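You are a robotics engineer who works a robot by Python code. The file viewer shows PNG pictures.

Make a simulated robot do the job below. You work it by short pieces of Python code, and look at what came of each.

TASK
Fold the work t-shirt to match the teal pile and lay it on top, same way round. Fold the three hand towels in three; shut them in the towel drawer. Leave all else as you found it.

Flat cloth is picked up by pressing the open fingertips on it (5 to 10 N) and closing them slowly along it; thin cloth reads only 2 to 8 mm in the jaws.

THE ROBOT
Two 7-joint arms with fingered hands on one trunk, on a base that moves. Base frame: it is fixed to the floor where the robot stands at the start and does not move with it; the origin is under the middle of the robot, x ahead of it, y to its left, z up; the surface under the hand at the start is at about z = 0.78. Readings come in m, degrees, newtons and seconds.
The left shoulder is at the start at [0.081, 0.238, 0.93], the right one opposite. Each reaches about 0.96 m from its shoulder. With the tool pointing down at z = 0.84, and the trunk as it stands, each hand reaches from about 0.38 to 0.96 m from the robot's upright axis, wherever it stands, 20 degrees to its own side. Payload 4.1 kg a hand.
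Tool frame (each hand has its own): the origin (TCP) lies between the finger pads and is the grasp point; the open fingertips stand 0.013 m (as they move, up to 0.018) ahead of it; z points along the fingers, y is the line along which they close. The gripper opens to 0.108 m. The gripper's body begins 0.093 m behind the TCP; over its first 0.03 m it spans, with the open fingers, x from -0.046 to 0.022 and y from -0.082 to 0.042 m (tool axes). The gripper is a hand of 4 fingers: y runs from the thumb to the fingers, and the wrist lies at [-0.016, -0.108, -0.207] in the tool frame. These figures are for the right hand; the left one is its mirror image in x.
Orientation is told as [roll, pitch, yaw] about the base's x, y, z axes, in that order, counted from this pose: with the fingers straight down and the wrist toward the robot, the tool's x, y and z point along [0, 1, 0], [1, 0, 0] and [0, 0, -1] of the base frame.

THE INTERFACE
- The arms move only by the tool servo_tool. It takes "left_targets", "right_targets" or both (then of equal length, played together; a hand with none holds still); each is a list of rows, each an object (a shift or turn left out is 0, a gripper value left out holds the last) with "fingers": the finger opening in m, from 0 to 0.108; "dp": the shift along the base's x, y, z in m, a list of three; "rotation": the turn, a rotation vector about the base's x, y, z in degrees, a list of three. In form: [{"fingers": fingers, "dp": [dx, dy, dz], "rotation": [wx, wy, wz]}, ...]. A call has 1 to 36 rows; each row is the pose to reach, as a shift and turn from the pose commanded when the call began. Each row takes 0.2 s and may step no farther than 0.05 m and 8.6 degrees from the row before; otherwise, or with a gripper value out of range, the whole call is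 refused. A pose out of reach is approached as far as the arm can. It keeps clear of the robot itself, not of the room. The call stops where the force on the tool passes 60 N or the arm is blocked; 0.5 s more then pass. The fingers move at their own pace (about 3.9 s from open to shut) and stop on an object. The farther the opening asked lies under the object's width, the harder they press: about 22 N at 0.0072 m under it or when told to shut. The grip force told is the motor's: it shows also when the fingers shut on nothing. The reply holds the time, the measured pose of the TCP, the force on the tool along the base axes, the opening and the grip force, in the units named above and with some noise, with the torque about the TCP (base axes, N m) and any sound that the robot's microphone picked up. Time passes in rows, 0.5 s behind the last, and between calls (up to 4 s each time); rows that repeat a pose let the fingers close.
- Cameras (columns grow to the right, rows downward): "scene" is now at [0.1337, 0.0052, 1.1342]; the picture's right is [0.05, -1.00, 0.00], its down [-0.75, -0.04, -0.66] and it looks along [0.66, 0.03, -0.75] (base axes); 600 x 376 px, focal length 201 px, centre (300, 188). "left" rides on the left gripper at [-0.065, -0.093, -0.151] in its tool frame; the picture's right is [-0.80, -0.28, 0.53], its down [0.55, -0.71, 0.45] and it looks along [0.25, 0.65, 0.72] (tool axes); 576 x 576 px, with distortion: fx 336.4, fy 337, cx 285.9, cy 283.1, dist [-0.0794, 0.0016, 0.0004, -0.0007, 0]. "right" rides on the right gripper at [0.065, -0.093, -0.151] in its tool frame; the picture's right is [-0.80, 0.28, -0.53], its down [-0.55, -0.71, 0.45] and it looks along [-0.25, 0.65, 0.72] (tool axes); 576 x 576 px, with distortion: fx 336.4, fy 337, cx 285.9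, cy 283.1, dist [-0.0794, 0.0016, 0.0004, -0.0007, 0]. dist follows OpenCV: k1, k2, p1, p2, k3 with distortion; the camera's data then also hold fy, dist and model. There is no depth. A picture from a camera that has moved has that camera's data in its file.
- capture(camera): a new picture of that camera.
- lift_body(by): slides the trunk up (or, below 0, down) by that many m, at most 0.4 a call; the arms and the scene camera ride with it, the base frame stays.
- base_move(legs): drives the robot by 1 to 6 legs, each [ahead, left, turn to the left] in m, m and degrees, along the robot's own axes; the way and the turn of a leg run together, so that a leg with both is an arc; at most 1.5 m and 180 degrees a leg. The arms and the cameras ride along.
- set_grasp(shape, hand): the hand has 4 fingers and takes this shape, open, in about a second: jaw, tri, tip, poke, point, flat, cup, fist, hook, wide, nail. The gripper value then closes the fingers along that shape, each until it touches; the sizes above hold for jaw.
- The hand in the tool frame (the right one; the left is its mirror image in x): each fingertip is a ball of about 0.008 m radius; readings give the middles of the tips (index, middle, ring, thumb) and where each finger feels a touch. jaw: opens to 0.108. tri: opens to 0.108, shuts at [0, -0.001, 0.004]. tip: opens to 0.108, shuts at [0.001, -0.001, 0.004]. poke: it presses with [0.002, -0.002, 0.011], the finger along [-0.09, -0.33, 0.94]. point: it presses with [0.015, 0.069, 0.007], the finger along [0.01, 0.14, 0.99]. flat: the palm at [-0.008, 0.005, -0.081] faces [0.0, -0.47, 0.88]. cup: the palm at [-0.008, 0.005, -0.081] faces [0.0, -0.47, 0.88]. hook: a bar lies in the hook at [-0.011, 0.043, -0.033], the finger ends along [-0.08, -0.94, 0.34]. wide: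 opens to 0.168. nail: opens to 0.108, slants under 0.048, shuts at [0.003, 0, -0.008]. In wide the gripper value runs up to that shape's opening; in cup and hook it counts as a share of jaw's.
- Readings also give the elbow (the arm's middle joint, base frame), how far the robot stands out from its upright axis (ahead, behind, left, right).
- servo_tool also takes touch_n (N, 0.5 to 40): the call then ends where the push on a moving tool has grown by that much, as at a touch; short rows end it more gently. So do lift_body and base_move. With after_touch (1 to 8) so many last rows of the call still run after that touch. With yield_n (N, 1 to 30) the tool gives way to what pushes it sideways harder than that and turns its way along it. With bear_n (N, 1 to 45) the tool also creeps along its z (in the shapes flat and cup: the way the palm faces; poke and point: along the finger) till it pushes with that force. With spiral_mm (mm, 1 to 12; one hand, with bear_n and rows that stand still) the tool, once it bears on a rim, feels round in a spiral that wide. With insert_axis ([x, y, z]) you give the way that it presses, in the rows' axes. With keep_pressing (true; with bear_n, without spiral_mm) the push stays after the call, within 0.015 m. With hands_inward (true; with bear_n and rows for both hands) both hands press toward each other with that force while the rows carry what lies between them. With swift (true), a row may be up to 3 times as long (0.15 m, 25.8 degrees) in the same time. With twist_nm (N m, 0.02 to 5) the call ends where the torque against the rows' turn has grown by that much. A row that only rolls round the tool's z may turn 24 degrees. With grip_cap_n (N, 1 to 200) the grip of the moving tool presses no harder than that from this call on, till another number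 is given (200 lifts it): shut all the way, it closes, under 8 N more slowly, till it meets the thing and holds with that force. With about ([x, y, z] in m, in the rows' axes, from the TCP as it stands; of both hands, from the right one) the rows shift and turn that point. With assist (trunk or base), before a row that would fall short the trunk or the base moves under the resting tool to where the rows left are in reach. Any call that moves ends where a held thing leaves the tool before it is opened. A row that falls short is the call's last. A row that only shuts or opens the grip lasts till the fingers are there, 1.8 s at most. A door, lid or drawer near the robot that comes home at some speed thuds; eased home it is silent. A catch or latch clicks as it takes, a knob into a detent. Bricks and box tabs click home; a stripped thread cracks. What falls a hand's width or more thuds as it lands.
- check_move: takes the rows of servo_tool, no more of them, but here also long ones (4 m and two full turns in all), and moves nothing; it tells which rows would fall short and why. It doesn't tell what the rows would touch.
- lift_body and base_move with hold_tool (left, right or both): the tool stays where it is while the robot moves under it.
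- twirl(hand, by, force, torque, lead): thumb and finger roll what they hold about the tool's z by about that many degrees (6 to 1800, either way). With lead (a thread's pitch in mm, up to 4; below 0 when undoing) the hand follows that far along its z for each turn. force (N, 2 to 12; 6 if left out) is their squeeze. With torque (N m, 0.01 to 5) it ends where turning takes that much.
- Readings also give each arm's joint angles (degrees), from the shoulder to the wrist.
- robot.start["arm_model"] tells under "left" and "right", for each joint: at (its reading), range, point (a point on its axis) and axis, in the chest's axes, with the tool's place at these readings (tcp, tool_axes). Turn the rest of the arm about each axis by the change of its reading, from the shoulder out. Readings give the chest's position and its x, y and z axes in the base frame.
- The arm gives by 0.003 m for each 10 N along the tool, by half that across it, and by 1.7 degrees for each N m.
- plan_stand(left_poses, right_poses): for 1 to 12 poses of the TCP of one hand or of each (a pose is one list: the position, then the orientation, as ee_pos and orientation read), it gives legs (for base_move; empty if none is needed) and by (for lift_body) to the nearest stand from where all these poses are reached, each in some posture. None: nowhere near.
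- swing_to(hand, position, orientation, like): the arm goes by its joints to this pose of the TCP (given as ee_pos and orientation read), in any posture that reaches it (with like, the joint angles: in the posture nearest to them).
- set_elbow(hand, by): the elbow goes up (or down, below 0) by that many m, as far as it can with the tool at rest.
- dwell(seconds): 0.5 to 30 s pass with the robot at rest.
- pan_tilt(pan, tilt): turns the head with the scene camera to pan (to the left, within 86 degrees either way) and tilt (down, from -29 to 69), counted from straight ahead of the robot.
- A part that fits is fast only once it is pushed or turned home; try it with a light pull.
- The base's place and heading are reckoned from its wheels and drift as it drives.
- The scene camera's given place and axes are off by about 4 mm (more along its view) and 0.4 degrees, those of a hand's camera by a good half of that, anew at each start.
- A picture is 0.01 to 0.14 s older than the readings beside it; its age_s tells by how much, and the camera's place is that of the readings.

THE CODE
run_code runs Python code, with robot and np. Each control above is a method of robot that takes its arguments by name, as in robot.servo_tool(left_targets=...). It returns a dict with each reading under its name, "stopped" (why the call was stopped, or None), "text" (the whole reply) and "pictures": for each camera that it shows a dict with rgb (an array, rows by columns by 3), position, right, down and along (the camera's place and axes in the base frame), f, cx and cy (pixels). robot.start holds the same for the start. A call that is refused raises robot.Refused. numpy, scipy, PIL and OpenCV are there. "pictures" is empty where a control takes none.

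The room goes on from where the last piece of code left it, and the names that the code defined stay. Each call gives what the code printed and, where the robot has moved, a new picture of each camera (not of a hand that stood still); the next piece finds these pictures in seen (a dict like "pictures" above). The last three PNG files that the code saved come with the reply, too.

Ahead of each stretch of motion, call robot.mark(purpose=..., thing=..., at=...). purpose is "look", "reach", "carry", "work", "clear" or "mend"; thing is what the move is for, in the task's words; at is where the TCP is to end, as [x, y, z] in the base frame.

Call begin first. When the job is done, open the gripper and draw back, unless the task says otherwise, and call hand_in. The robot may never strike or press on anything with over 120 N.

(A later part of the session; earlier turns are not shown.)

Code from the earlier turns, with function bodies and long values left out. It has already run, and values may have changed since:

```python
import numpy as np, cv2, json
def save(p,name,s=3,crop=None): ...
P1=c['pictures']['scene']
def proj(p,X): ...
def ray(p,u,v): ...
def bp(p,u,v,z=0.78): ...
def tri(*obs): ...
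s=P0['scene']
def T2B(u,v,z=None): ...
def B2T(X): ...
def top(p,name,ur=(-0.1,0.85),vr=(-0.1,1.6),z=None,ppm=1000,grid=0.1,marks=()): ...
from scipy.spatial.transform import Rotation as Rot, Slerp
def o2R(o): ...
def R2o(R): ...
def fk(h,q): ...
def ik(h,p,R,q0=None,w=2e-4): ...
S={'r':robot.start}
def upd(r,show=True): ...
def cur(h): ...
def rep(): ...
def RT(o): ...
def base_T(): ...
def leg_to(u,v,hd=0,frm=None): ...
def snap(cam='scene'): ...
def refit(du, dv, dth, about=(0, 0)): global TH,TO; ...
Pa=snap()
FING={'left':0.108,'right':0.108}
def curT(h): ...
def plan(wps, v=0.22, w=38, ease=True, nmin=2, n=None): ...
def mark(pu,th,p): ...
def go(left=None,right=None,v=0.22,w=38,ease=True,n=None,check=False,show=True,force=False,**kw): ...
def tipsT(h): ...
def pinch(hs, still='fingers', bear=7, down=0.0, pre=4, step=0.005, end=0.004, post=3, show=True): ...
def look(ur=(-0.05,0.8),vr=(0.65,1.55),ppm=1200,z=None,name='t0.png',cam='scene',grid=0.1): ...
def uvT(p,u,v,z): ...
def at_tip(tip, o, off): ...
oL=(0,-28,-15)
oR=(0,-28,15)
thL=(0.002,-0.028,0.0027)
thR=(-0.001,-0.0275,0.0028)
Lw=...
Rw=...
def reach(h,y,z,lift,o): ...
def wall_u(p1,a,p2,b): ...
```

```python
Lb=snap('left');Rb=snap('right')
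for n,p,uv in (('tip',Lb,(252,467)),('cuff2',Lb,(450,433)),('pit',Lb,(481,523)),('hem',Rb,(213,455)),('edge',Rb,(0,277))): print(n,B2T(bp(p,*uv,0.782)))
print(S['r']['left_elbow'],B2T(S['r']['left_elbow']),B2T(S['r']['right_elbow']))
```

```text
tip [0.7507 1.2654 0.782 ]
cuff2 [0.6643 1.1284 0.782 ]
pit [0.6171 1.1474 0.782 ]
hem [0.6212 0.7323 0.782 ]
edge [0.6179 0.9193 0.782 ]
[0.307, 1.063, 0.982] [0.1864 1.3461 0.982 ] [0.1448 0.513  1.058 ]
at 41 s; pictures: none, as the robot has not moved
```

```python
Lw=[((0.709,1.26,0.885),(0,-2,0),0.028)];Rw=[((0.597,0.758,0.885),(0,-2,0),0.025)]
mark('reach','work t-shirt',(0.709,1.26,0.797))
go(Lw,Rw,v=0.12)
upd(robot.lift_body(by=-0.08))
print(tipsT('left'));print(tipsT('right'));print(B2T(S['r']['left_elbow']),B2T(S['r']['right_elbow']))
top(snap('left'),'t0.png',ur=(0.58,0.8),vr=(1.1,1.35),ppm=3000,grid=0.05,z=0.782,marks=tipsT('left'))
top(snap('right'),'t1.png',ur=(0.48,0.7),vr=(0.65,0.9),ppm=3000,grid=0.05,z=0.782,marks=tipsT('right'))
```

```text
t=42.8 stop=None
  l T[0.709  1.2597 0.8848] o[-0.1 -2.1  0. ] F[-0.2, 2.2, 2.8] op 0.0287 g 0.0
  r T[0.5975 0.757  0.8849] o[ 0. -2.  0.] F[0.7, 0.5, -0.4] op 0.0236 g 0.1
  left joints allow a turn about the tool's z of: [20.0, -40.0]
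  right joints allow a turn about the tool's z of: [110.0, -90.0]
t=44.4 stop=None
  l T[0.709  1.2596 0.8061] o[-0.1 -2.1  0. ] F[0.2, 2.8, 1.4] op 0.0287 g 0.1
  r T[0.5973 0.7569 0.8055] o[-0.  -2.1  0.1] F[0.1, 0.3, 0.1] op 0.0234 g 0.0
[[0.7312 1.2511 0.803 ]
 [0.7299 1.2698 0.8025]
 [0.7317 1.2866 0.8075]
 [0.6866 1.2608 0.8017]]
[[0.6169 0.765  0.8013]
 [0.617  0.7475 0.8009]
 [0.6185 0.7294 0.8062]
 [0.5766 0.7562 0.802 ]]
[0.2498 1.3235 0.998 ] [0.2057 0.54   1.072 ]
at 44 s; pictures: scene, right, left, t0.png, t1.png
```

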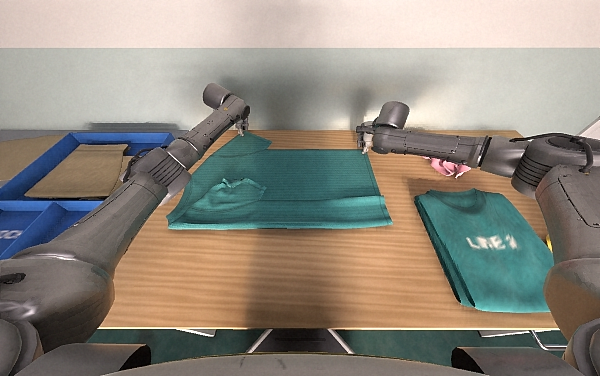

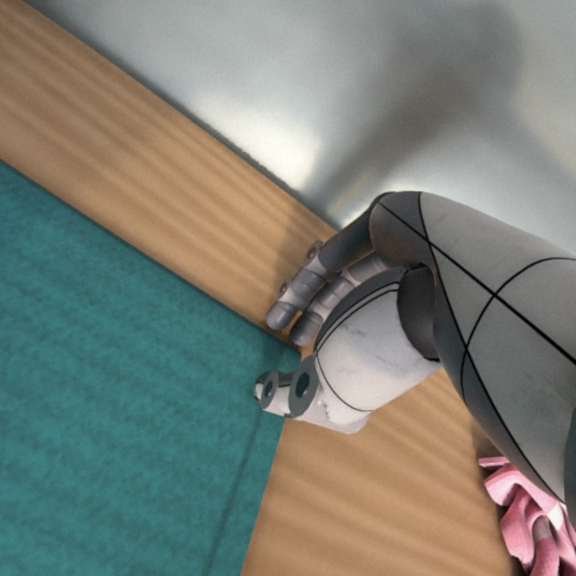

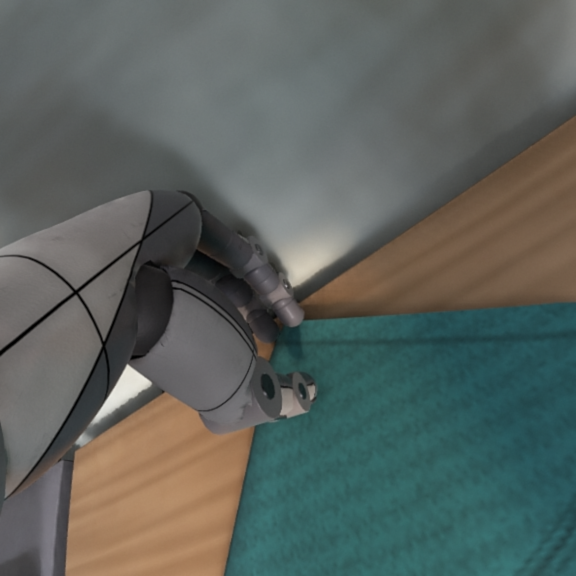

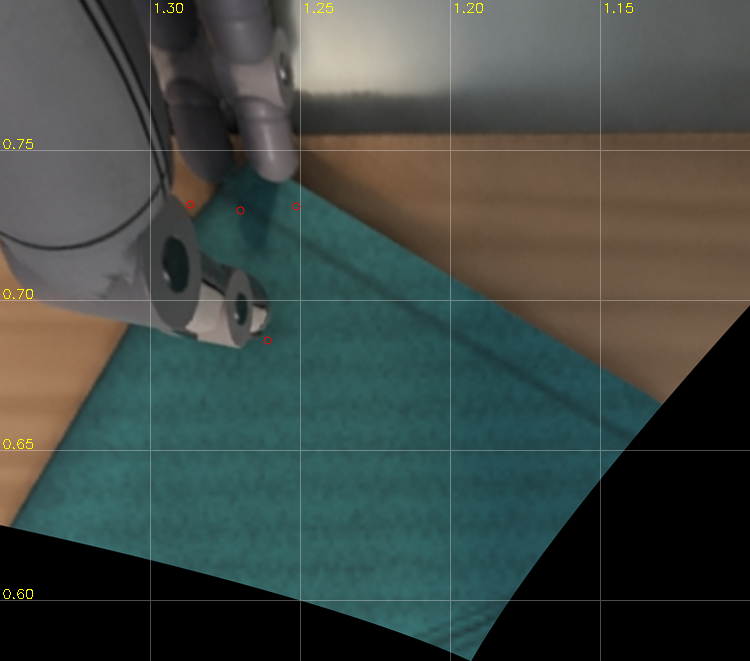

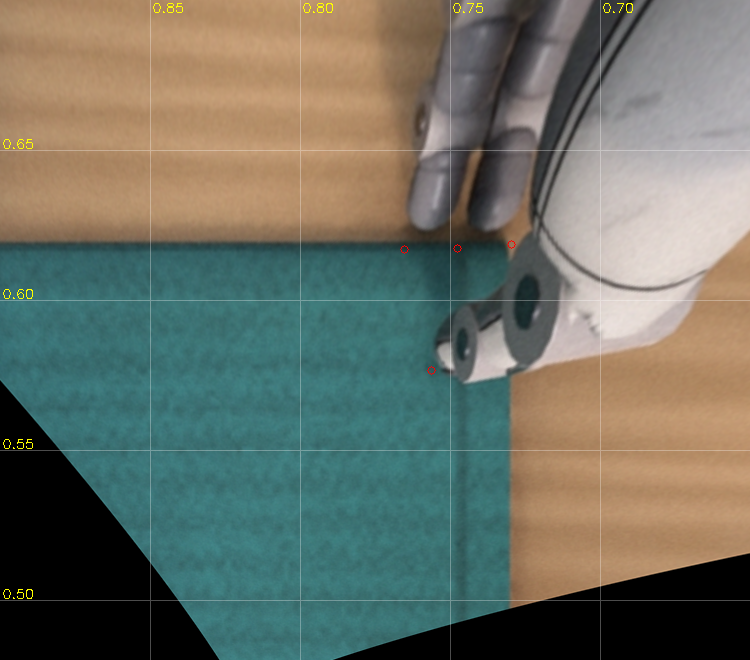

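```python
mark('work','work t-shirt',(0.70,1.26,0.794))
go([((0.710,1.259,0.796),(0,-2,0))],[((0.596,0.757,0.796),(0,-2,0))],v=0.05,show=False)
pinch(['left','right'],still='thumb',pre=4,step=0.004)
print(tipsT('left'));print(tipsT('right'))
```

```text
t=48.8 stop=None
  l T[0.6983 1.2592 0.793 ] o[-0.2 -2.4 -0.1] F[-0.4, 3.0, 7.7] op 0.0051 g 21.8
  r T[0.5862 0.758  0.7932] o[ 0.1 -2.3  0.1] F[2.5, 0.9, 7.7] op 0.0086 g 22.1
  left joints allow a turn about the tool's z of: [30.0, -50.0]
  right joints allow a turn about the tool's z of: [110.0, -30.0]
[[0.7103 1.2502 0.7888]
 [0.7021 1.2691 0.7913]
 [0.7048 1.286  0.7934]
 [0.7019 1.2548 0.795 ]]
[[0.5962 0.7659 0.789 ]
 [0.5976 0.7491 0.7912]
 [0.5938 0.7297 0.7932]
 [0.5812 0.7595 0.7931]]
at 49 s; pictures: scene, right, left
```

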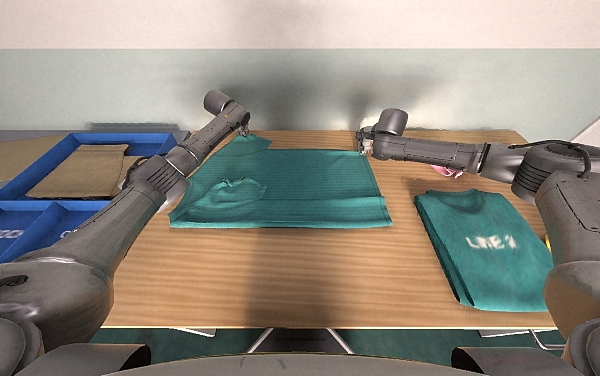

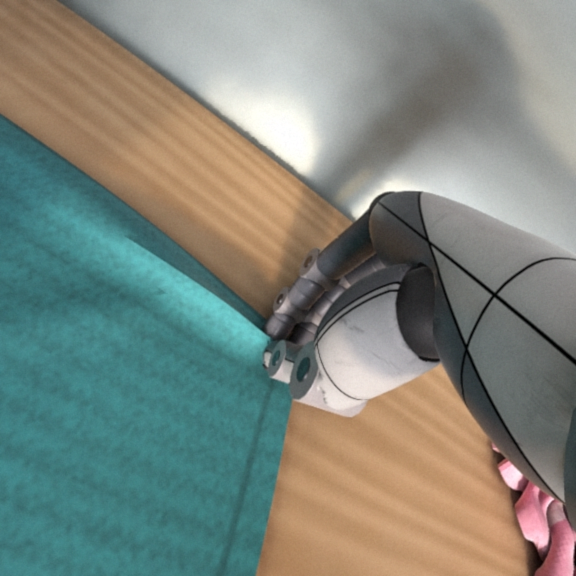

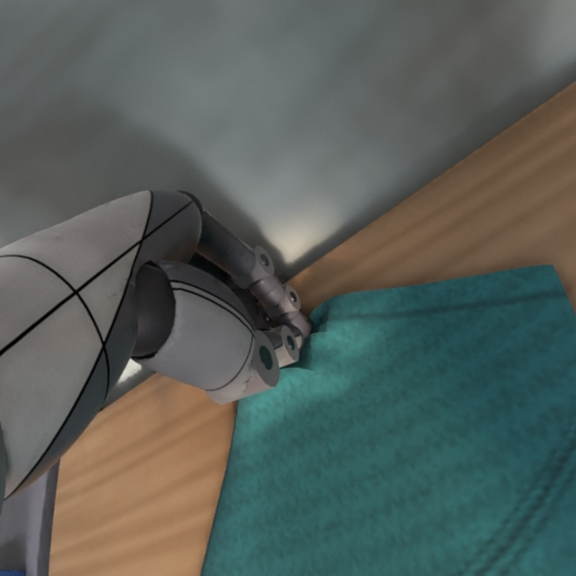

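```python
Lw=[((0.672,1.259,0.835),(0,-2,0)),((0.61,1.259,0.90),),((0.52,1.259,0.95),),((0.425,1.259,0.90),(0,3,0)),((0.372,1.259,0.83),(0,6,0))]
Rw=[((0.575,0.758,0.815),(0,-2,0)),((0.553,0.757,0.843),),((0.52,0.755,0.865),),((0.497,0.755,0.845),(0,3,0)),((0.485,0.755,0.818),(0,6,0))]
mark('work','work t-shirt',Lw[-1][0]);go(Lw,Rw,v=0.13)
print(B2T(S['r']['left_elbow']),B2T(S['r']['right_elbow']))
look(z=0.785);
```

```text
t=50.0 stop=stopped in row 4 (left hand): the held thing left the tool; the commanded pose is now the measured one
  l T[0.6555 1.2589 0.8478] o[ 0.4 -1.8  0. ] F[0.1, 1.4, -0.2] op 0.0000 g 22.5
  r T[0.5684 0.757  0.82  ] o[ 0.1 -1.7 -0. ] F[1.1, 0.8, -0.5] op 0.0061 g 21.6
  left joints allow a turn about the tool's z of: [60.0, -80.0]
  right joints allow a turn about the tool's z of: [120.0, -110.0]
  stopped in row 4 (left hand): the held thing left the tool; the commanded pose is now the measured one
[0.2212 1.3786 0.975 ] [0.1924 0.5208 1.079 ]
at 50 s; pictures: scene, right, left, t0.png
```

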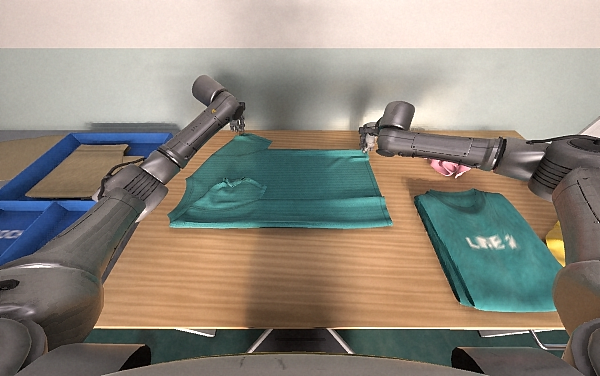

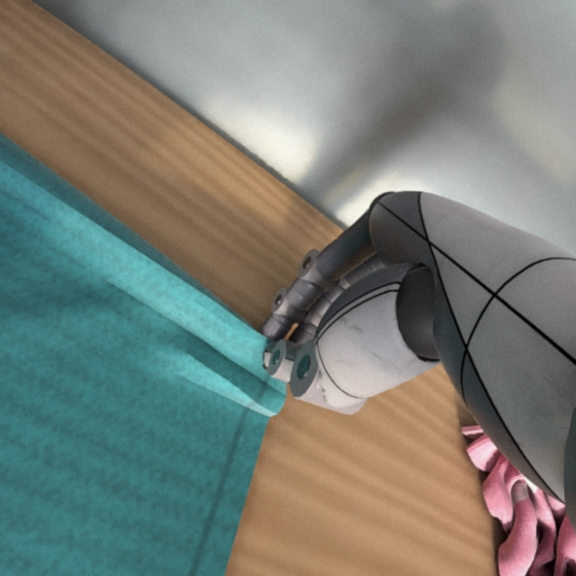

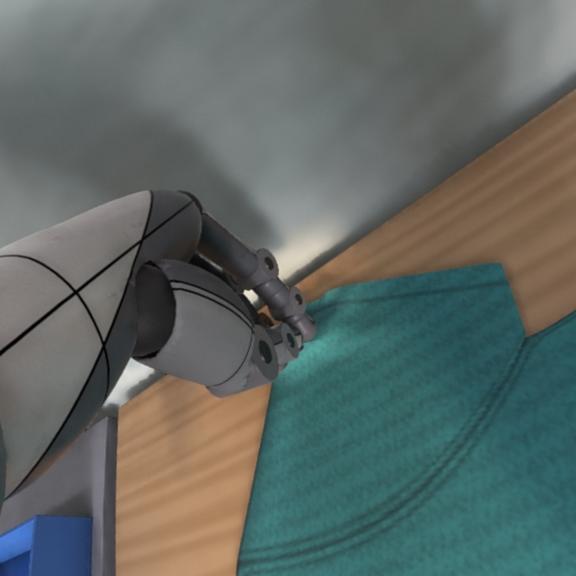

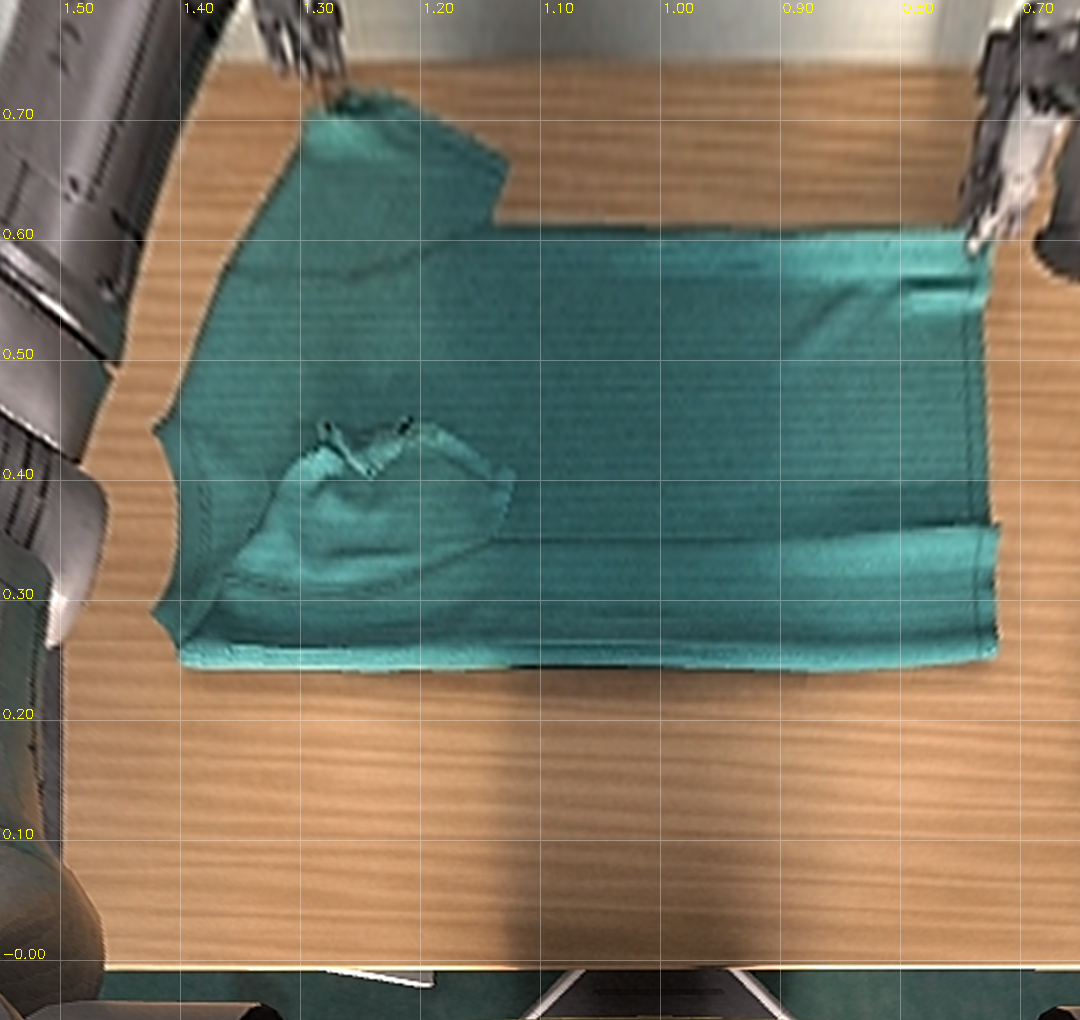

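```python
mark('mend','work t-shirt',(0.695,1.25,0.797))
FING['left']=0.0
go([((0.69,1.25,0.825),(0,-1,0),0.042)],v=0.03)
print(tipsT('left'))
Lb=snap('left');top(Lb,'t0.png',ur=(0.55,0.8),vr=(1.1,1.35),ppm=3000,grid=0.05,z=0.785,marks=tipsT('left'))
```

```text
t=52.7 stop=None
  l T[0.6911 1.2498 0.8243] o[ 0. -1.  0.] F[0.2, 1.6, 1.1] op 0.0397 g 0.1
  r T[0.5688 0.7567 0.8197] o[ 0.1 -1.6 -0. ] F[0.6, 0.9, 0.4] op 0.0061 g 22.3
  left joints allow a turn about the tool's z of: [40.0, -50.0]
[[0.72   1.2408 0.8206]
 [0.72   1.2603 0.8208]
 [0.72   1.2779 0.8252]
 [0.662  1.2519 0.8205]]
at 53 s; pictures: scene, left, t0.png
```

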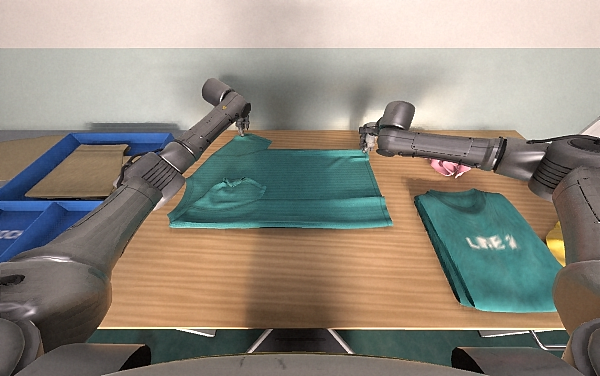

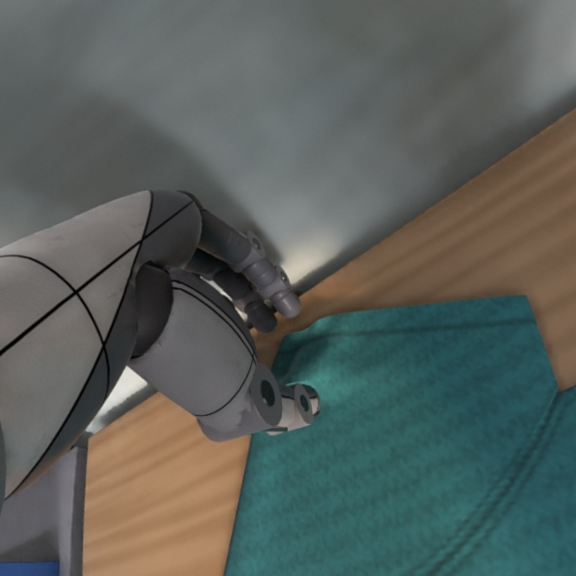

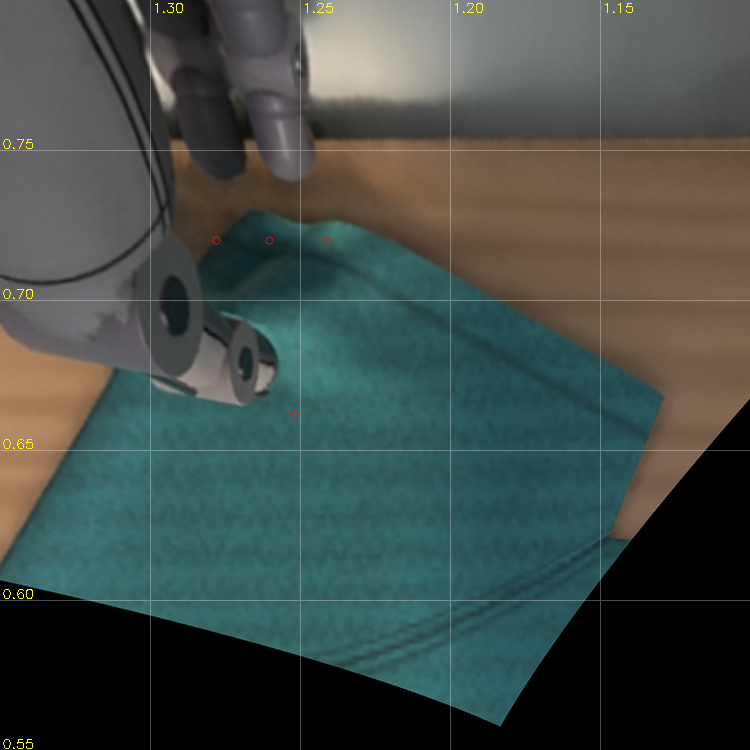

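```python
go([((0.692,1.253,0.796),(0,-1,0))],v=0.06,show=False)
pinch(['left'],still='thumb',pre=4,step=0.005)
print(tipsT('left'),S['r']['left_fingertips'])
```

```text
t=58.4 stop=None
  l T[0.6737 1.2524 0.7934] o[-0.2 -1.5  0. ] F[0.1, 1.8, 7.3] op 0.0095 g 21.8
  r T[0.5682 0.7565 0.82  ] o[ 0.2 -1.6 -0. ] F[0.4, 0.7, 0.4] op 0.0061 g 22.1
  left joints allow a turn about the tool's z of: [40.0, -60.0]
[[0.688  1.2434 0.7898]
 [0.6844 1.2619 0.7913]
 [0.6819 1.28   0.7939]
 [0.6739 1.2502 0.7948]] [[-0.009, 0.0142, 0.004], [0.0095, 0.0106, 0.0023], [0.0276, 0.0082, -0.0004], [-0.0022, 0.0002, -0.0014]]
at 58 s; pictures: scene, left
```

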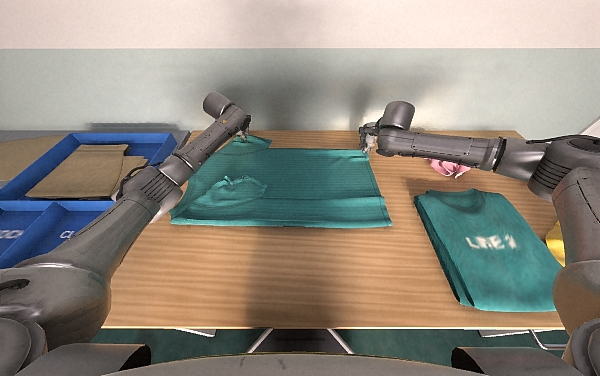

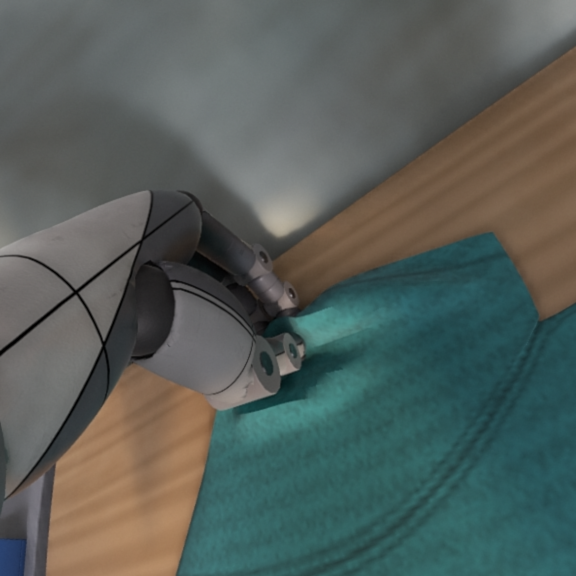

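```python
Lw=[((0.65,1.252,0.828),(0,-1,0)),((0.595,1.252,0.882),),((0.52,1.252,0.925),),((0.435,1.252,0.885),(0,3,0)),((0.388,1.252,0.83),(0,6,0))]
Rw=[((0.566,0.757,0.822),(0,-2,0)),((0.55,0.757,0.843),),((0.52,0.755,0.865),),((0.497,0.755,0.845),(0,3,0)),((0.485,0.755,0.818),(0,6,0))]
mark('work','work t-shirt',Lw[-1][0]);go(Lw,Rw,v=0.11)
print(B2T(S['r']['left_elbow']),B2T(S['r']['right_elbow']))
look(z=0.785);
```

```text
t=63.4 stop=None
  l T[0.3875 1.2526 0.8249] o[-0.   6.5 -0.2] F[-0.2, 1.8, 0.4] op 0.0063 g 22.6
  r T[0.4857 0.7558 0.8176] o[-0.1  5.8 -0.1] F[0.7, 1.5, 0.0] op 0.0059 g 21.5
  left joints allow a turn about the tool's z of: [240.0, -100.0]
  right joints allow a turn about the tool's z of: [120.0, -210.0]
[0.0784 1.4774 0.889 ] [0.1666 0.4909 1.094 ]
at 64 s; pictures: scene, right, left, t0.png
```

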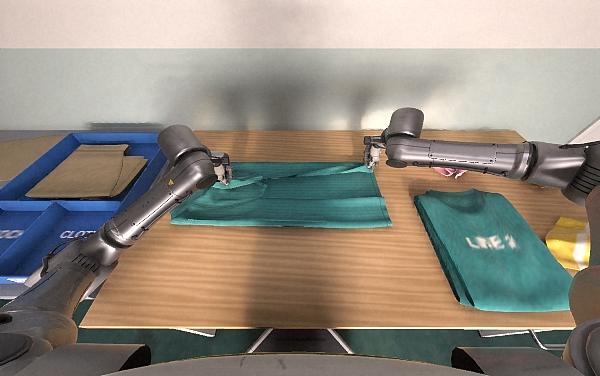

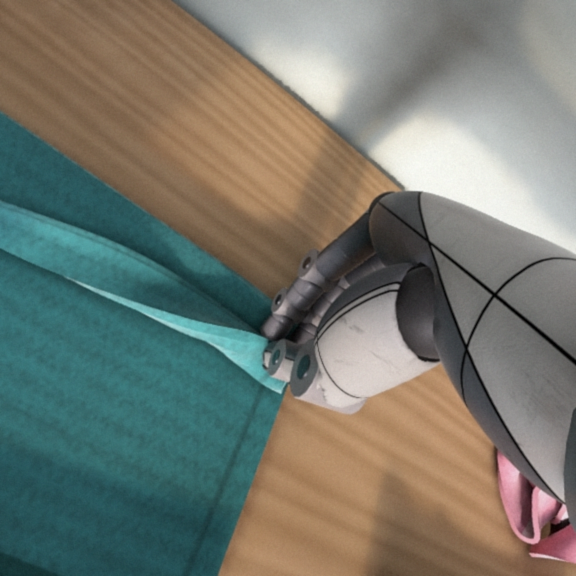

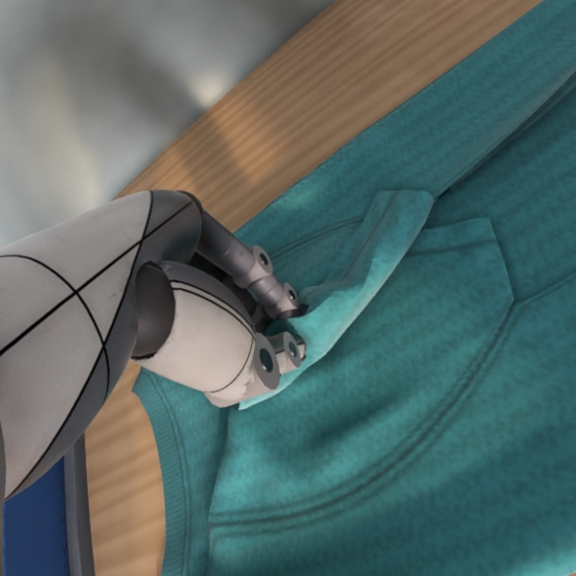

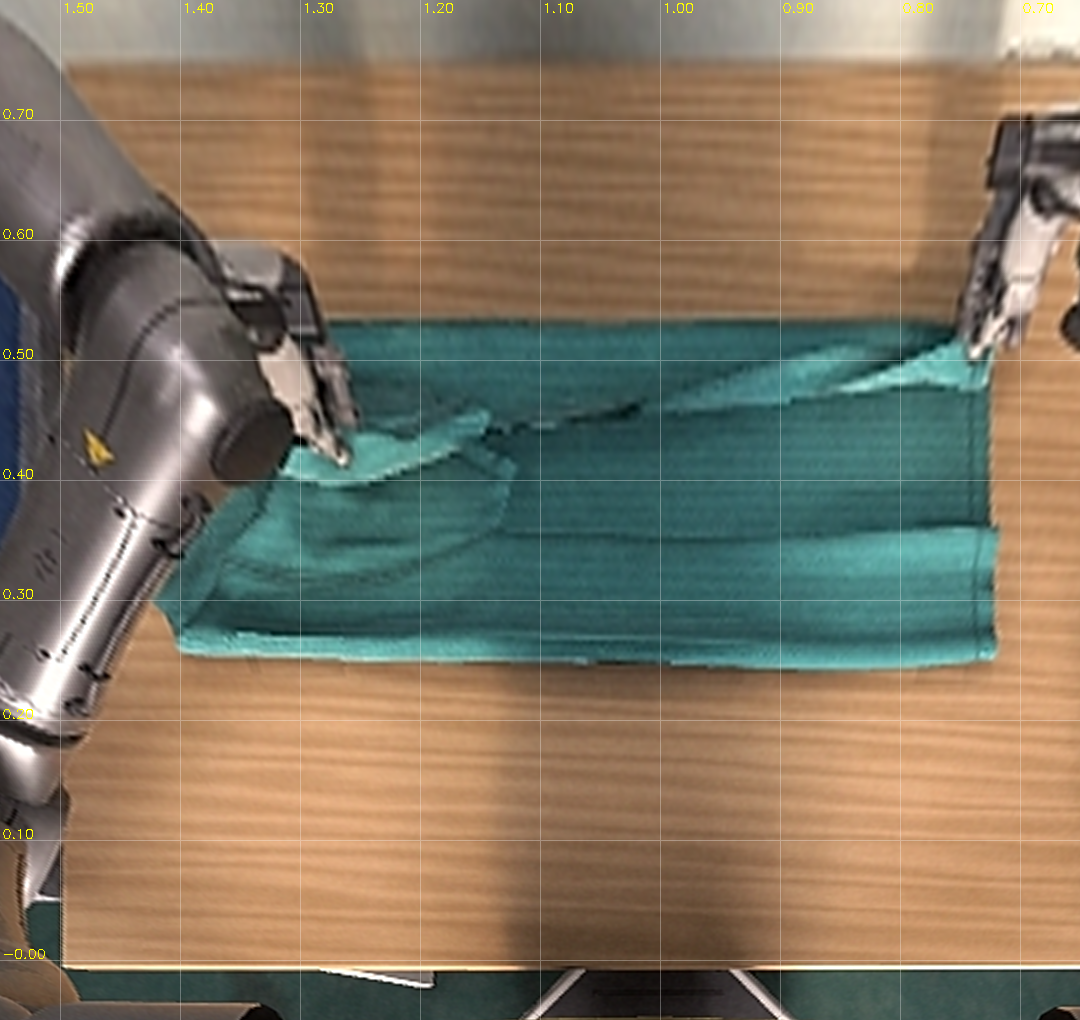

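```python
mark('work','work t-shirt',(0.383,1.252,0.815))
upd(robot.set_elbow(hand='left',by=0.13),False);print(B2T(S['r']['left_elbow']))
Lw=[((0.382,1.252,0.815),(0,8,0),0.0),((0.378,1.252,0.815),(0,10,0),0.03),((0.39,1.25,0.84),(0,18,0),0.04)]
Rw=[((0.478,0.755,0.807),(0,8,0),0.0),((0.474,0.755,0.807),(0,10,0),0.03),((0.48,0.77,0.835),(0,18,0),0.04)]
mark('clear','work t-shirt',Lw[-1][0])
go(Lw[:1],Rw[:1],v=0.04,show=False);go(Lw[1:2],Rw[1:2],n=5,ease=False,show=False);go(Lw[2:],Rw[2:],v=0.06)
print(B2T(S['r']['left_elbow']))
Pb=look(z=0.785);Lb=snap('left');Rb=snap('right')
```

```text
[0.1017 1.547  1.022 ]
t=69.2 stop=None
  l T[0.39   1.2496 0.8397] o[ 0.1 18.1 -0.1] F[-1.0, 1.4, 0.5] op 0.0401 g 0.1
  r T[0.4801 0.7696 0.8355] o[ 0.2 17.8  0. ] F[0.2, 0.1, -2.1] op 0.0391 g 0.0
  left joints allow a turn about the tool's z of: [220.0, -150.0]
  right joints allow a turn about the tool's z of: [130.0, -120.0]
[0.1318 1.531  1.042 ]
at 69 s; pictures: scene, right, left, t0.png
```

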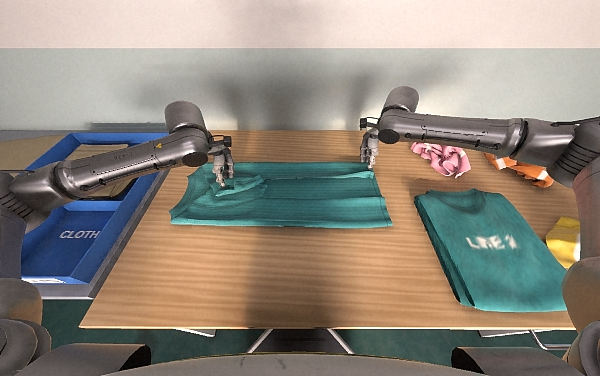

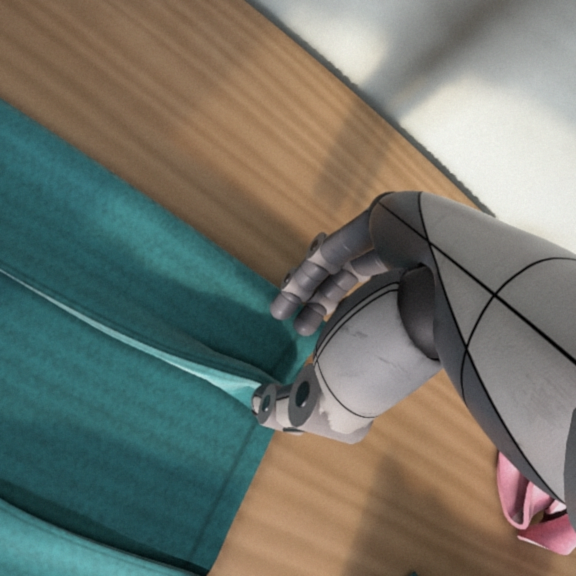

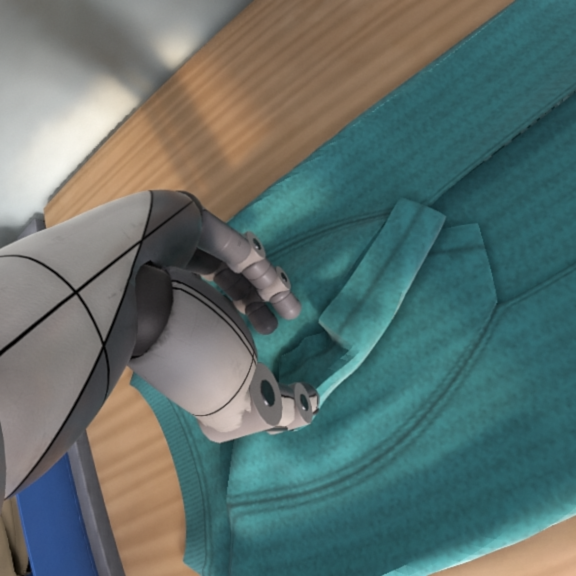

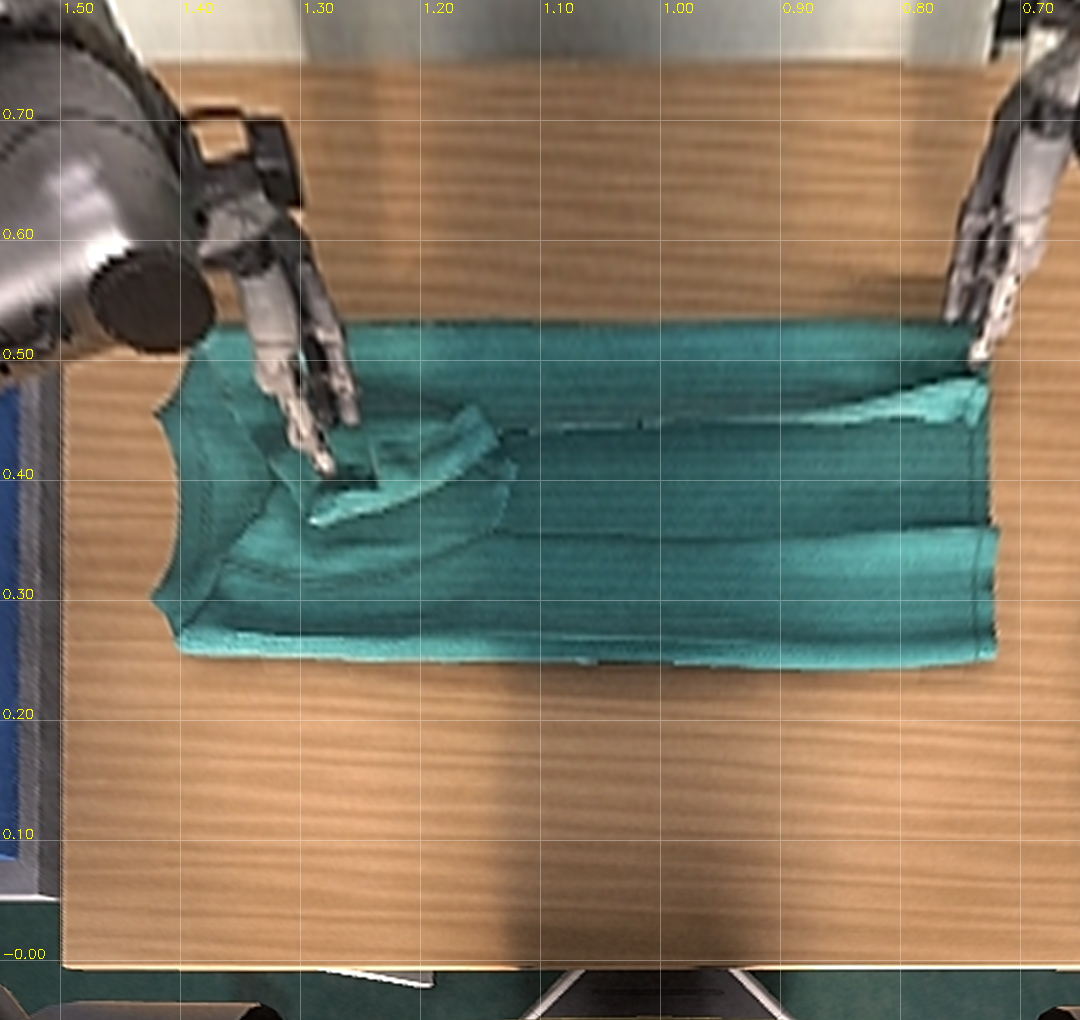

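```python
for n,uv,t in (('c1',(318,322),(0.445,1.245)),('c2',(400,198),(0.463,1.158)),('f2',(446,216),(0.433,1.135))):
    X,e=tri((Lb,*uv),(Pb,*uvT(Pb,*t,0.785)));print(n,B2T(X),np.round(e,4))
for z in (0.79,0.80,0.81): print(z,B2T(bp(Rb,258,382,z)),B2T(bp(Rb,150,347,z)),B2T(bp(Pb,*uvT(Pb,0.487,0.74,0.785),z)))
print(tipsT('left'),tipsT('right'))
```

```text
c1 [0.3974 1.2249 0.8364] [0.0028 0.0028]
c2 [0.4416 1.1502 0.8092] [0.0016 0.0016]
f2 [0.42   1.132  0.7988] [0.0006 0.0006]
0.79 [0.4648 0.7573 0.79  ] [0.4504 0.8286 0.79  ] [0.482  0.7424 0.79  ]
0.8 [0.4635 0.7608 0.8   ] [0.4498 0.8288 0.8   ] [0.472  0.7472 0.8   ]
0.81 [0.4622 0.7642 0.81  ] [0.4492 0.829  0.81  ] [0.4621 0.752  0.81  ]
[[0.4136 1.2402 0.8271]
 [0.414  1.2588 0.8278]
 [0.417  1.2779 0.8308]
 [0.3629 1.2518 0.8451]] [[0.5053 0.7779 0.8229]
 [0.5051 0.7598 0.8236]
 [0.5066 0.7417 0.8268]
 [0.4535 0.7673 0.8414]]
at 69 s; pictures: none, as the robot has not moved
```

```python
oL=(0,20,18);oR=(0,20,0);fL=(0.0,0.0278,0.004)
Lw=[(at_tip(t,oL,fL),oL) for t in [(0.455,1.215,0.83),(0.458,1.212,0.806),(0.40,1.19,0.806),(0.335,1.175,0.808),(0.32,1.17,0.87)]]
Rw=[(at_tip(t,oR,fL),oR) for t in [(0.49,0.79,0.822),(0.485,0.79,0.804),(0.45,0.775,0.802),(0.41,0.76,0.802),(0.39,0.74,0.87)]]
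mark('work','work t-shirt',Lw[-1][0])
go(Lw,Rw,v=0.07)
Pb=look(z=0.785);print(B2T(S['r']['left_elbow']))
```

```text
t=74.4 stop=None
  l T[0.2963 1.1625 0.8834] o[-0.  20.1 18. ] F[0.6, 1.1, 0.7] op 0.0401 g 0.0
  r T[0.3651 0.7398 0.8831] o[ 0.2 20.   0.1] F[0.4, 1.0, -2.9] op 0.0391 g 0.1
  left joints allow a turn about the tool's z of: [270.0, -70.0]
  right joints allow a turn about the tool's z of: [150.0, -220.0]
[0.1762 1.4984 1.068 ]
at 74 s; pictures: scene, right, left, t0.png
```

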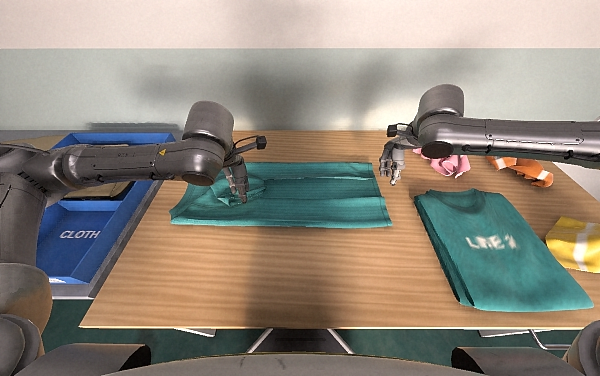

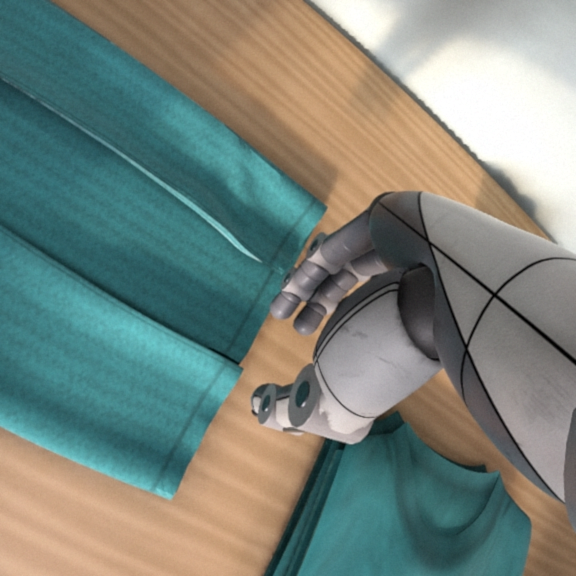

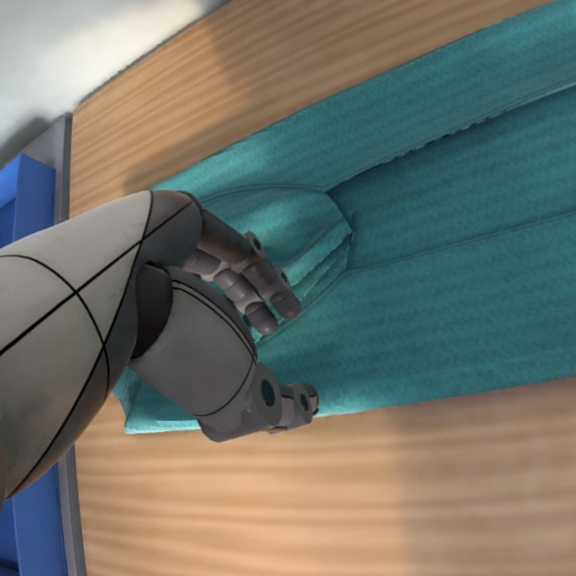

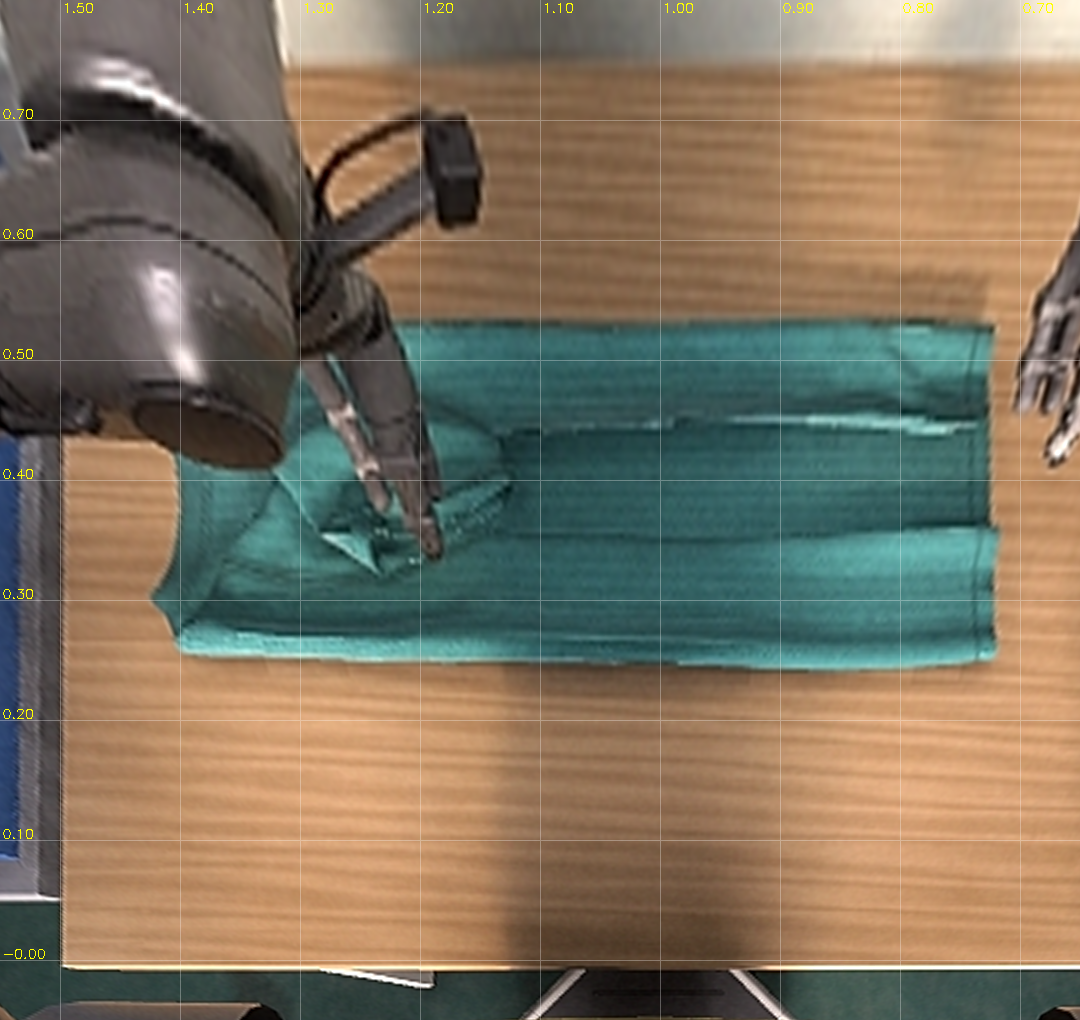

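```python
def lift_now(): return S['r']['chest position'][2]-0.9268
def vcheck(base,lift,left=None,right=None,verbose=True):
    b=base_T();dl=lift-lift_now();out={}
    A=Rot.from_euler('z',b[2]-base[2],degrees=True).as_matrix()
    for h,ws in(('left',left),('right',right)):
        if ws is None: continue
        p0,Rc=cur(h);rows=[]
        for w in ws:
            q=A@(np.array(w[0])-np.array([base[0],base[1],dl]))+np.array([b[0],b[1],0])
            R=A@RT(w[1])
            rows.append({'dp':(T2B(*q)-p0).tolist(),'rotation':Rot.from_matrix(R@Rc.T).as_rotvec(degrees=True).tolist()})
        out[h+'_targets']=rows
    try: txt='\n'.join(l for l in robot.check_move(**out)['text'].split('\n') if 'fingertips at' not in l)
    except robot.Refused as e: txt='REFUSED short '+str(e)
    if verbose: print(base,lift,txt[:700])
    return txt
def foldpath(u,yaw,v0=0.775,v1=1.375):
    ys=np.broadcast_to(yaw,5) if np.ndim(yaw)==0 else yaw
    return [((u,v0,0.85),(0,0,ys[0])),((u,v0,0.797),(0,0,ys[0])),((u,v0+0.15,0.95),(0,0,ys[1])),((u,(v0+v1)/2,1.08),(0,0,ys[2])),((u,v1-0.15,0.95),(0,0,ys[3])),((u,v1,0.81),(0,0,ys[4]))]
for base in [(-0.188,1.0,0),(-0.2,1.07,0),(-0.22,1.12,-15),(-0.25,1.15,-25)]:
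    for yl,yr in ((-90,90),(-90,-90),(-60,60),(0,0)):
        print(yl,yr,end=' ');vcheck(base,0.2,foldpath(0.49,yl),foldpath(0.28,yr))
```

```text
-90 90 (-0.188, 1.0, 0) 0.2 every row is in reach
-90 -90 (-0.188, 1.0, 0) 0.2 right hand would fall short: row 1, 2, 3, 4, 5, 6 (row 1: joint 6, 7 at its end (1 is at the shoulder); short by 0.016 m and 14.0 degrees; no clear posture reaches the last pose from here; it does with the base 0.0 m ahead and 0.3 to the left and the trunk moved by -0.3; with assist the robot looks for a place from which the rows are in reach)
-60 60 (-0.188, 1.0, 0) 0.2 every row is in reach
0 0 (-0.188, 1.0, 0) 0.2 right hand would fall short: row 1, 3, 4, 5, 6 (row 1: joint 4, 6 at its end (1 is at the shoulder); short by 0.02 m and 4.0 degrees; no clear posture reaches the last pose from here; it does with the base 0.0 m ahead and 0.1 to the left and the trunk moved by 0.15; it does with the tool turned by [27.0, 13.0, 0.0] degrees about the base axes; with assist the robot looks for a place from which the rows are in reach)
-90 90 (-0.2, 1.07, 0) 0.2 left hand would fall short: row 1, 2, 3 (row 1: the arm would meet the robot's body; short by 0.021 m and 4.0 degrees; another posture of the arm reaches the last pose; with assist the robot looks for a place from which the rows are in reach)
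-90 -90 (-0.2, 1.07, 0) 0.2 left hand would fall short: row 1, 2, 3 (row 1: the arm would meet the robot's body; short by 0.021 m and 4.0 degrees; another posture of the arm reaches the last pose; with assist the robot looks for a place from which the rows are in reach)
right hand would fall short: row 1, 2, 3, 4, 5, 6 (row 1: joint 6, 7 at its end (1 is at the shoulder); short by 0.005 m and 5.0 degrees; no clear posture reaches the last pose from here; it does with the base 0.212 m ahead and 0.212 to the left; with assist the robot looks for a place from which the rows are in reach)
-60 60 (-0.2, 1.07, 0) 0.2 every row is in reach
0 0 (-0.2, 1.07, 0) 0.2 left hand would fall short: row 1, 2 (row 1: the arm would meet the robot's body; short by 0.012 m and 1.0 degrees; another posture of the arm reaches the last pose; with assist the robot looks for a place from which the rows are in reach)
right hand would fall short: row 3, 4, 5, 6 (row 3: joint 4, 6 at its end (1 is at the shoulder); short by 0.14 m and 0.0 degrees; the last pose is in reach with the trunk moved by 0.05 m; with assist the robot looks for a place from which the rows are in reach)
-90 90 (-0.22, 1.12, -15) 0.2 left hand would fall short: row 2 (row 2: the arm is stretched; short by 0.044 m and 0.0 degrees; another posture of the arm reaches the last pose; with assist the robot looks for a place from which the rows are in reach)
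-90 -90 (-0.22, 1.12, -15) 0.2 left hand would fall short: row 2 (row 2: the arm is stretched; short by 0.044 m and 0.0 degrees; another posture of the arm reaches the last pose; with assist the robot looks for a place from which the rows are in reach)
right hand would fall short: row 3, 4, 5, 6 (row 3: joint 6, 7 at its end (1 is at the shoulder); short by 0.086 m and 0.0 degrees; no clear posture reaches the last pose from here; it does with the base 0.0 m ahead and 0.3 to the left and the trunk moved by -0.3; with assist the robot looks for a place from which the rows are in reach)
-60 60 (-0.22, 1.12, -15) 0.2 every row is in reach
0 0 (-0.22, 1.12, -15) 0.2 right hand would fall short: row 6 (row 6: the arm would meet the robot's body; short by 0.062 m and 0.0 degrees; no clear posture reaches the last pose from here; it does with the base 0.071 m ahead and 0.071 to the left; it does with the tool turned by [12.0, 10.0, 0.0] degrees about the base axes; with assist the robot looks for a place from which the rows are in reach)
-90 90 (-0.25, 1.15, -25) 0.2 left hand would fall short: row 2 (row 2: the arm is stretched; short by 0.033 m and 0.0 degrees; another posture of the arm reaches the last pose; with assist the robot looks for a place from which the rows are in reach)
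right hand would fall short: row 6 (row 6: the arm would meet the robot's body; short by 0.05 m and 0.0 degrees; no clear posture reaches the last pose from here; it does with the base 0.0 m ahead and 0.1 to the left and the trunk moved by 0.15; it does with the tool turned by [30.0, 2.0, 0.0] degrees about the base axes; with assist the robot looks for a place from which the rows are in reach)
-90 -90 (-0.25, 1.15, -25) 0.2 left hand would fall short: row 2 (row 2: the arm is stretched; short by 0.027 m and 0.0 degrees; another posture of the arm reaches the last pose; with assist the robot looks for a place from which the rows are in reach)
right hand would fall short: row 5, 6 (row 5: the arm would meet the robot's body; short by 0.146 m and 0.0 degrees; no clear posture reaches the last pose from here; it does with the base 0.0 m ahead and 0.3 to the left and the trunk moved by 0.15; with assist the robot looks for a place from which the rows are in reach)
-60 60 (-0.25, 1.15, -25) 0.2 right hand would fall short: row 6 (row 6: the arm would meet the robot's body; short by 0.031 m and 0.0 degrees; no clear posture reaches the last pose from here; it does with the base 0.071 m ahead and 0.071 to the left; it does with the tool turned by [6.0, 14.0, 0.0] degrees about the base axes; with assist the robot looks for a place from which the rows are in reach)
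0 0 (-0.25, 1.15, -25) 0.2 right hand would fall short: row 6 (row 6: the arm would meet the robot's body; short by 0.122 m and 0.0 degrees; no clear posture reaches the last pose from here; it does with the base 0.0 m ahead and 0.1 to the left; it does with the tool turned by [19.0, 23.0, 0.0] degrees about the base axes; with assist the robot looks for a place from which the rows are in reach)
at 74 s; pictures: scene
```

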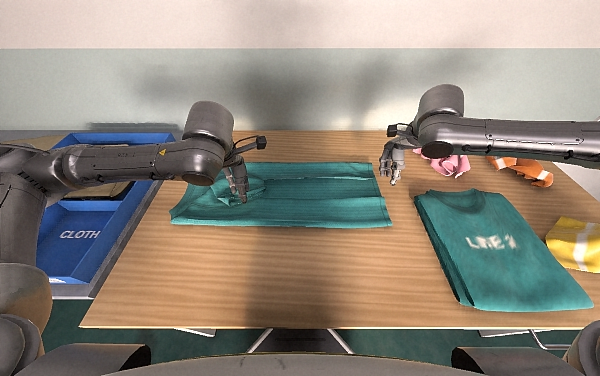

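```python
Rb=snap('right')
print([B2T(bp(Rb,*uv,0.787))[:2] for uv in ((326,207),(170,499),(242,369))])
Lw=[((0.42,1.02,0.90),(0,8,-35),0.045),((0.485,0.82,0.87),(0,0,-85),0.045),((0.492,0.767,0.82),(0,0,-90),0.045)]
Rw=[((0.30,0.70,0.90),(0,8,40),0.045),((0.28,0.74,0.87),(0,0,85),0.045),((0.279,0.765,0.82),(0,0,90),0.045)]
mark('reach','work t-shirt',Lw[-1][0]);go(Lw,Rw,v=0.2)
print(tipsT('left'));print(tipsT('right'));print(B2T(S['r']['left_elbow']),B2T(S['r']['right_elbow']))
top(snap('left'),'t0.png',ur=(0.38,0.6),vr=(0.65,0.9),ppm=3000,grid=0.05,z=0.787,marks=tipsT('left'))
top(snap('right'),'t1.png',ur=(0.18,0.4),vr=(0.65,0.9),ppm=3000,grid=0.05,z=0.787,marks=tipsT('right'))
```

```text
[array([0.5308, 0.7307]), array([0.249, 0.728]), array([0.355 , 0.7272])]
t=79.3 stop=None
  l T[0.4931 0.7664 0.8196] o[ -0.1   0.2 -90. ] F[-0.7, 0.1, 1.0] op 0.0450 g 0.0
  r T[0.2792 0.7645 0.8198] o[-0.1  0.  89.6] F[1.2, 0.6, 1.7] op 0.0441 g 0.0
  left joints allow a turn about the tool's z of: [0.0, -100.0]
  right joints allow a turn about the tool's z of: [60.0, -100.0]
[[0.4846 0.7366 0.8156]
 [0.5018 0.7366 0.8153]
 [0.5215 0.7354 0.8199]
 [0.4944 0.7961 0.8173]]
[[0.2706 0.7943 0.8158]
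 [0.2893 0.7944 0.8159]
 [0.3067 0.7945 0.82  ]
 [0.2818 0.7343 0.8173]]
[0.2577 1.1139 1.058 ] [0.0707 0.4216 1.149 ]
at 79 s; pictures: scene, right, left, t0.png, t1.png
```

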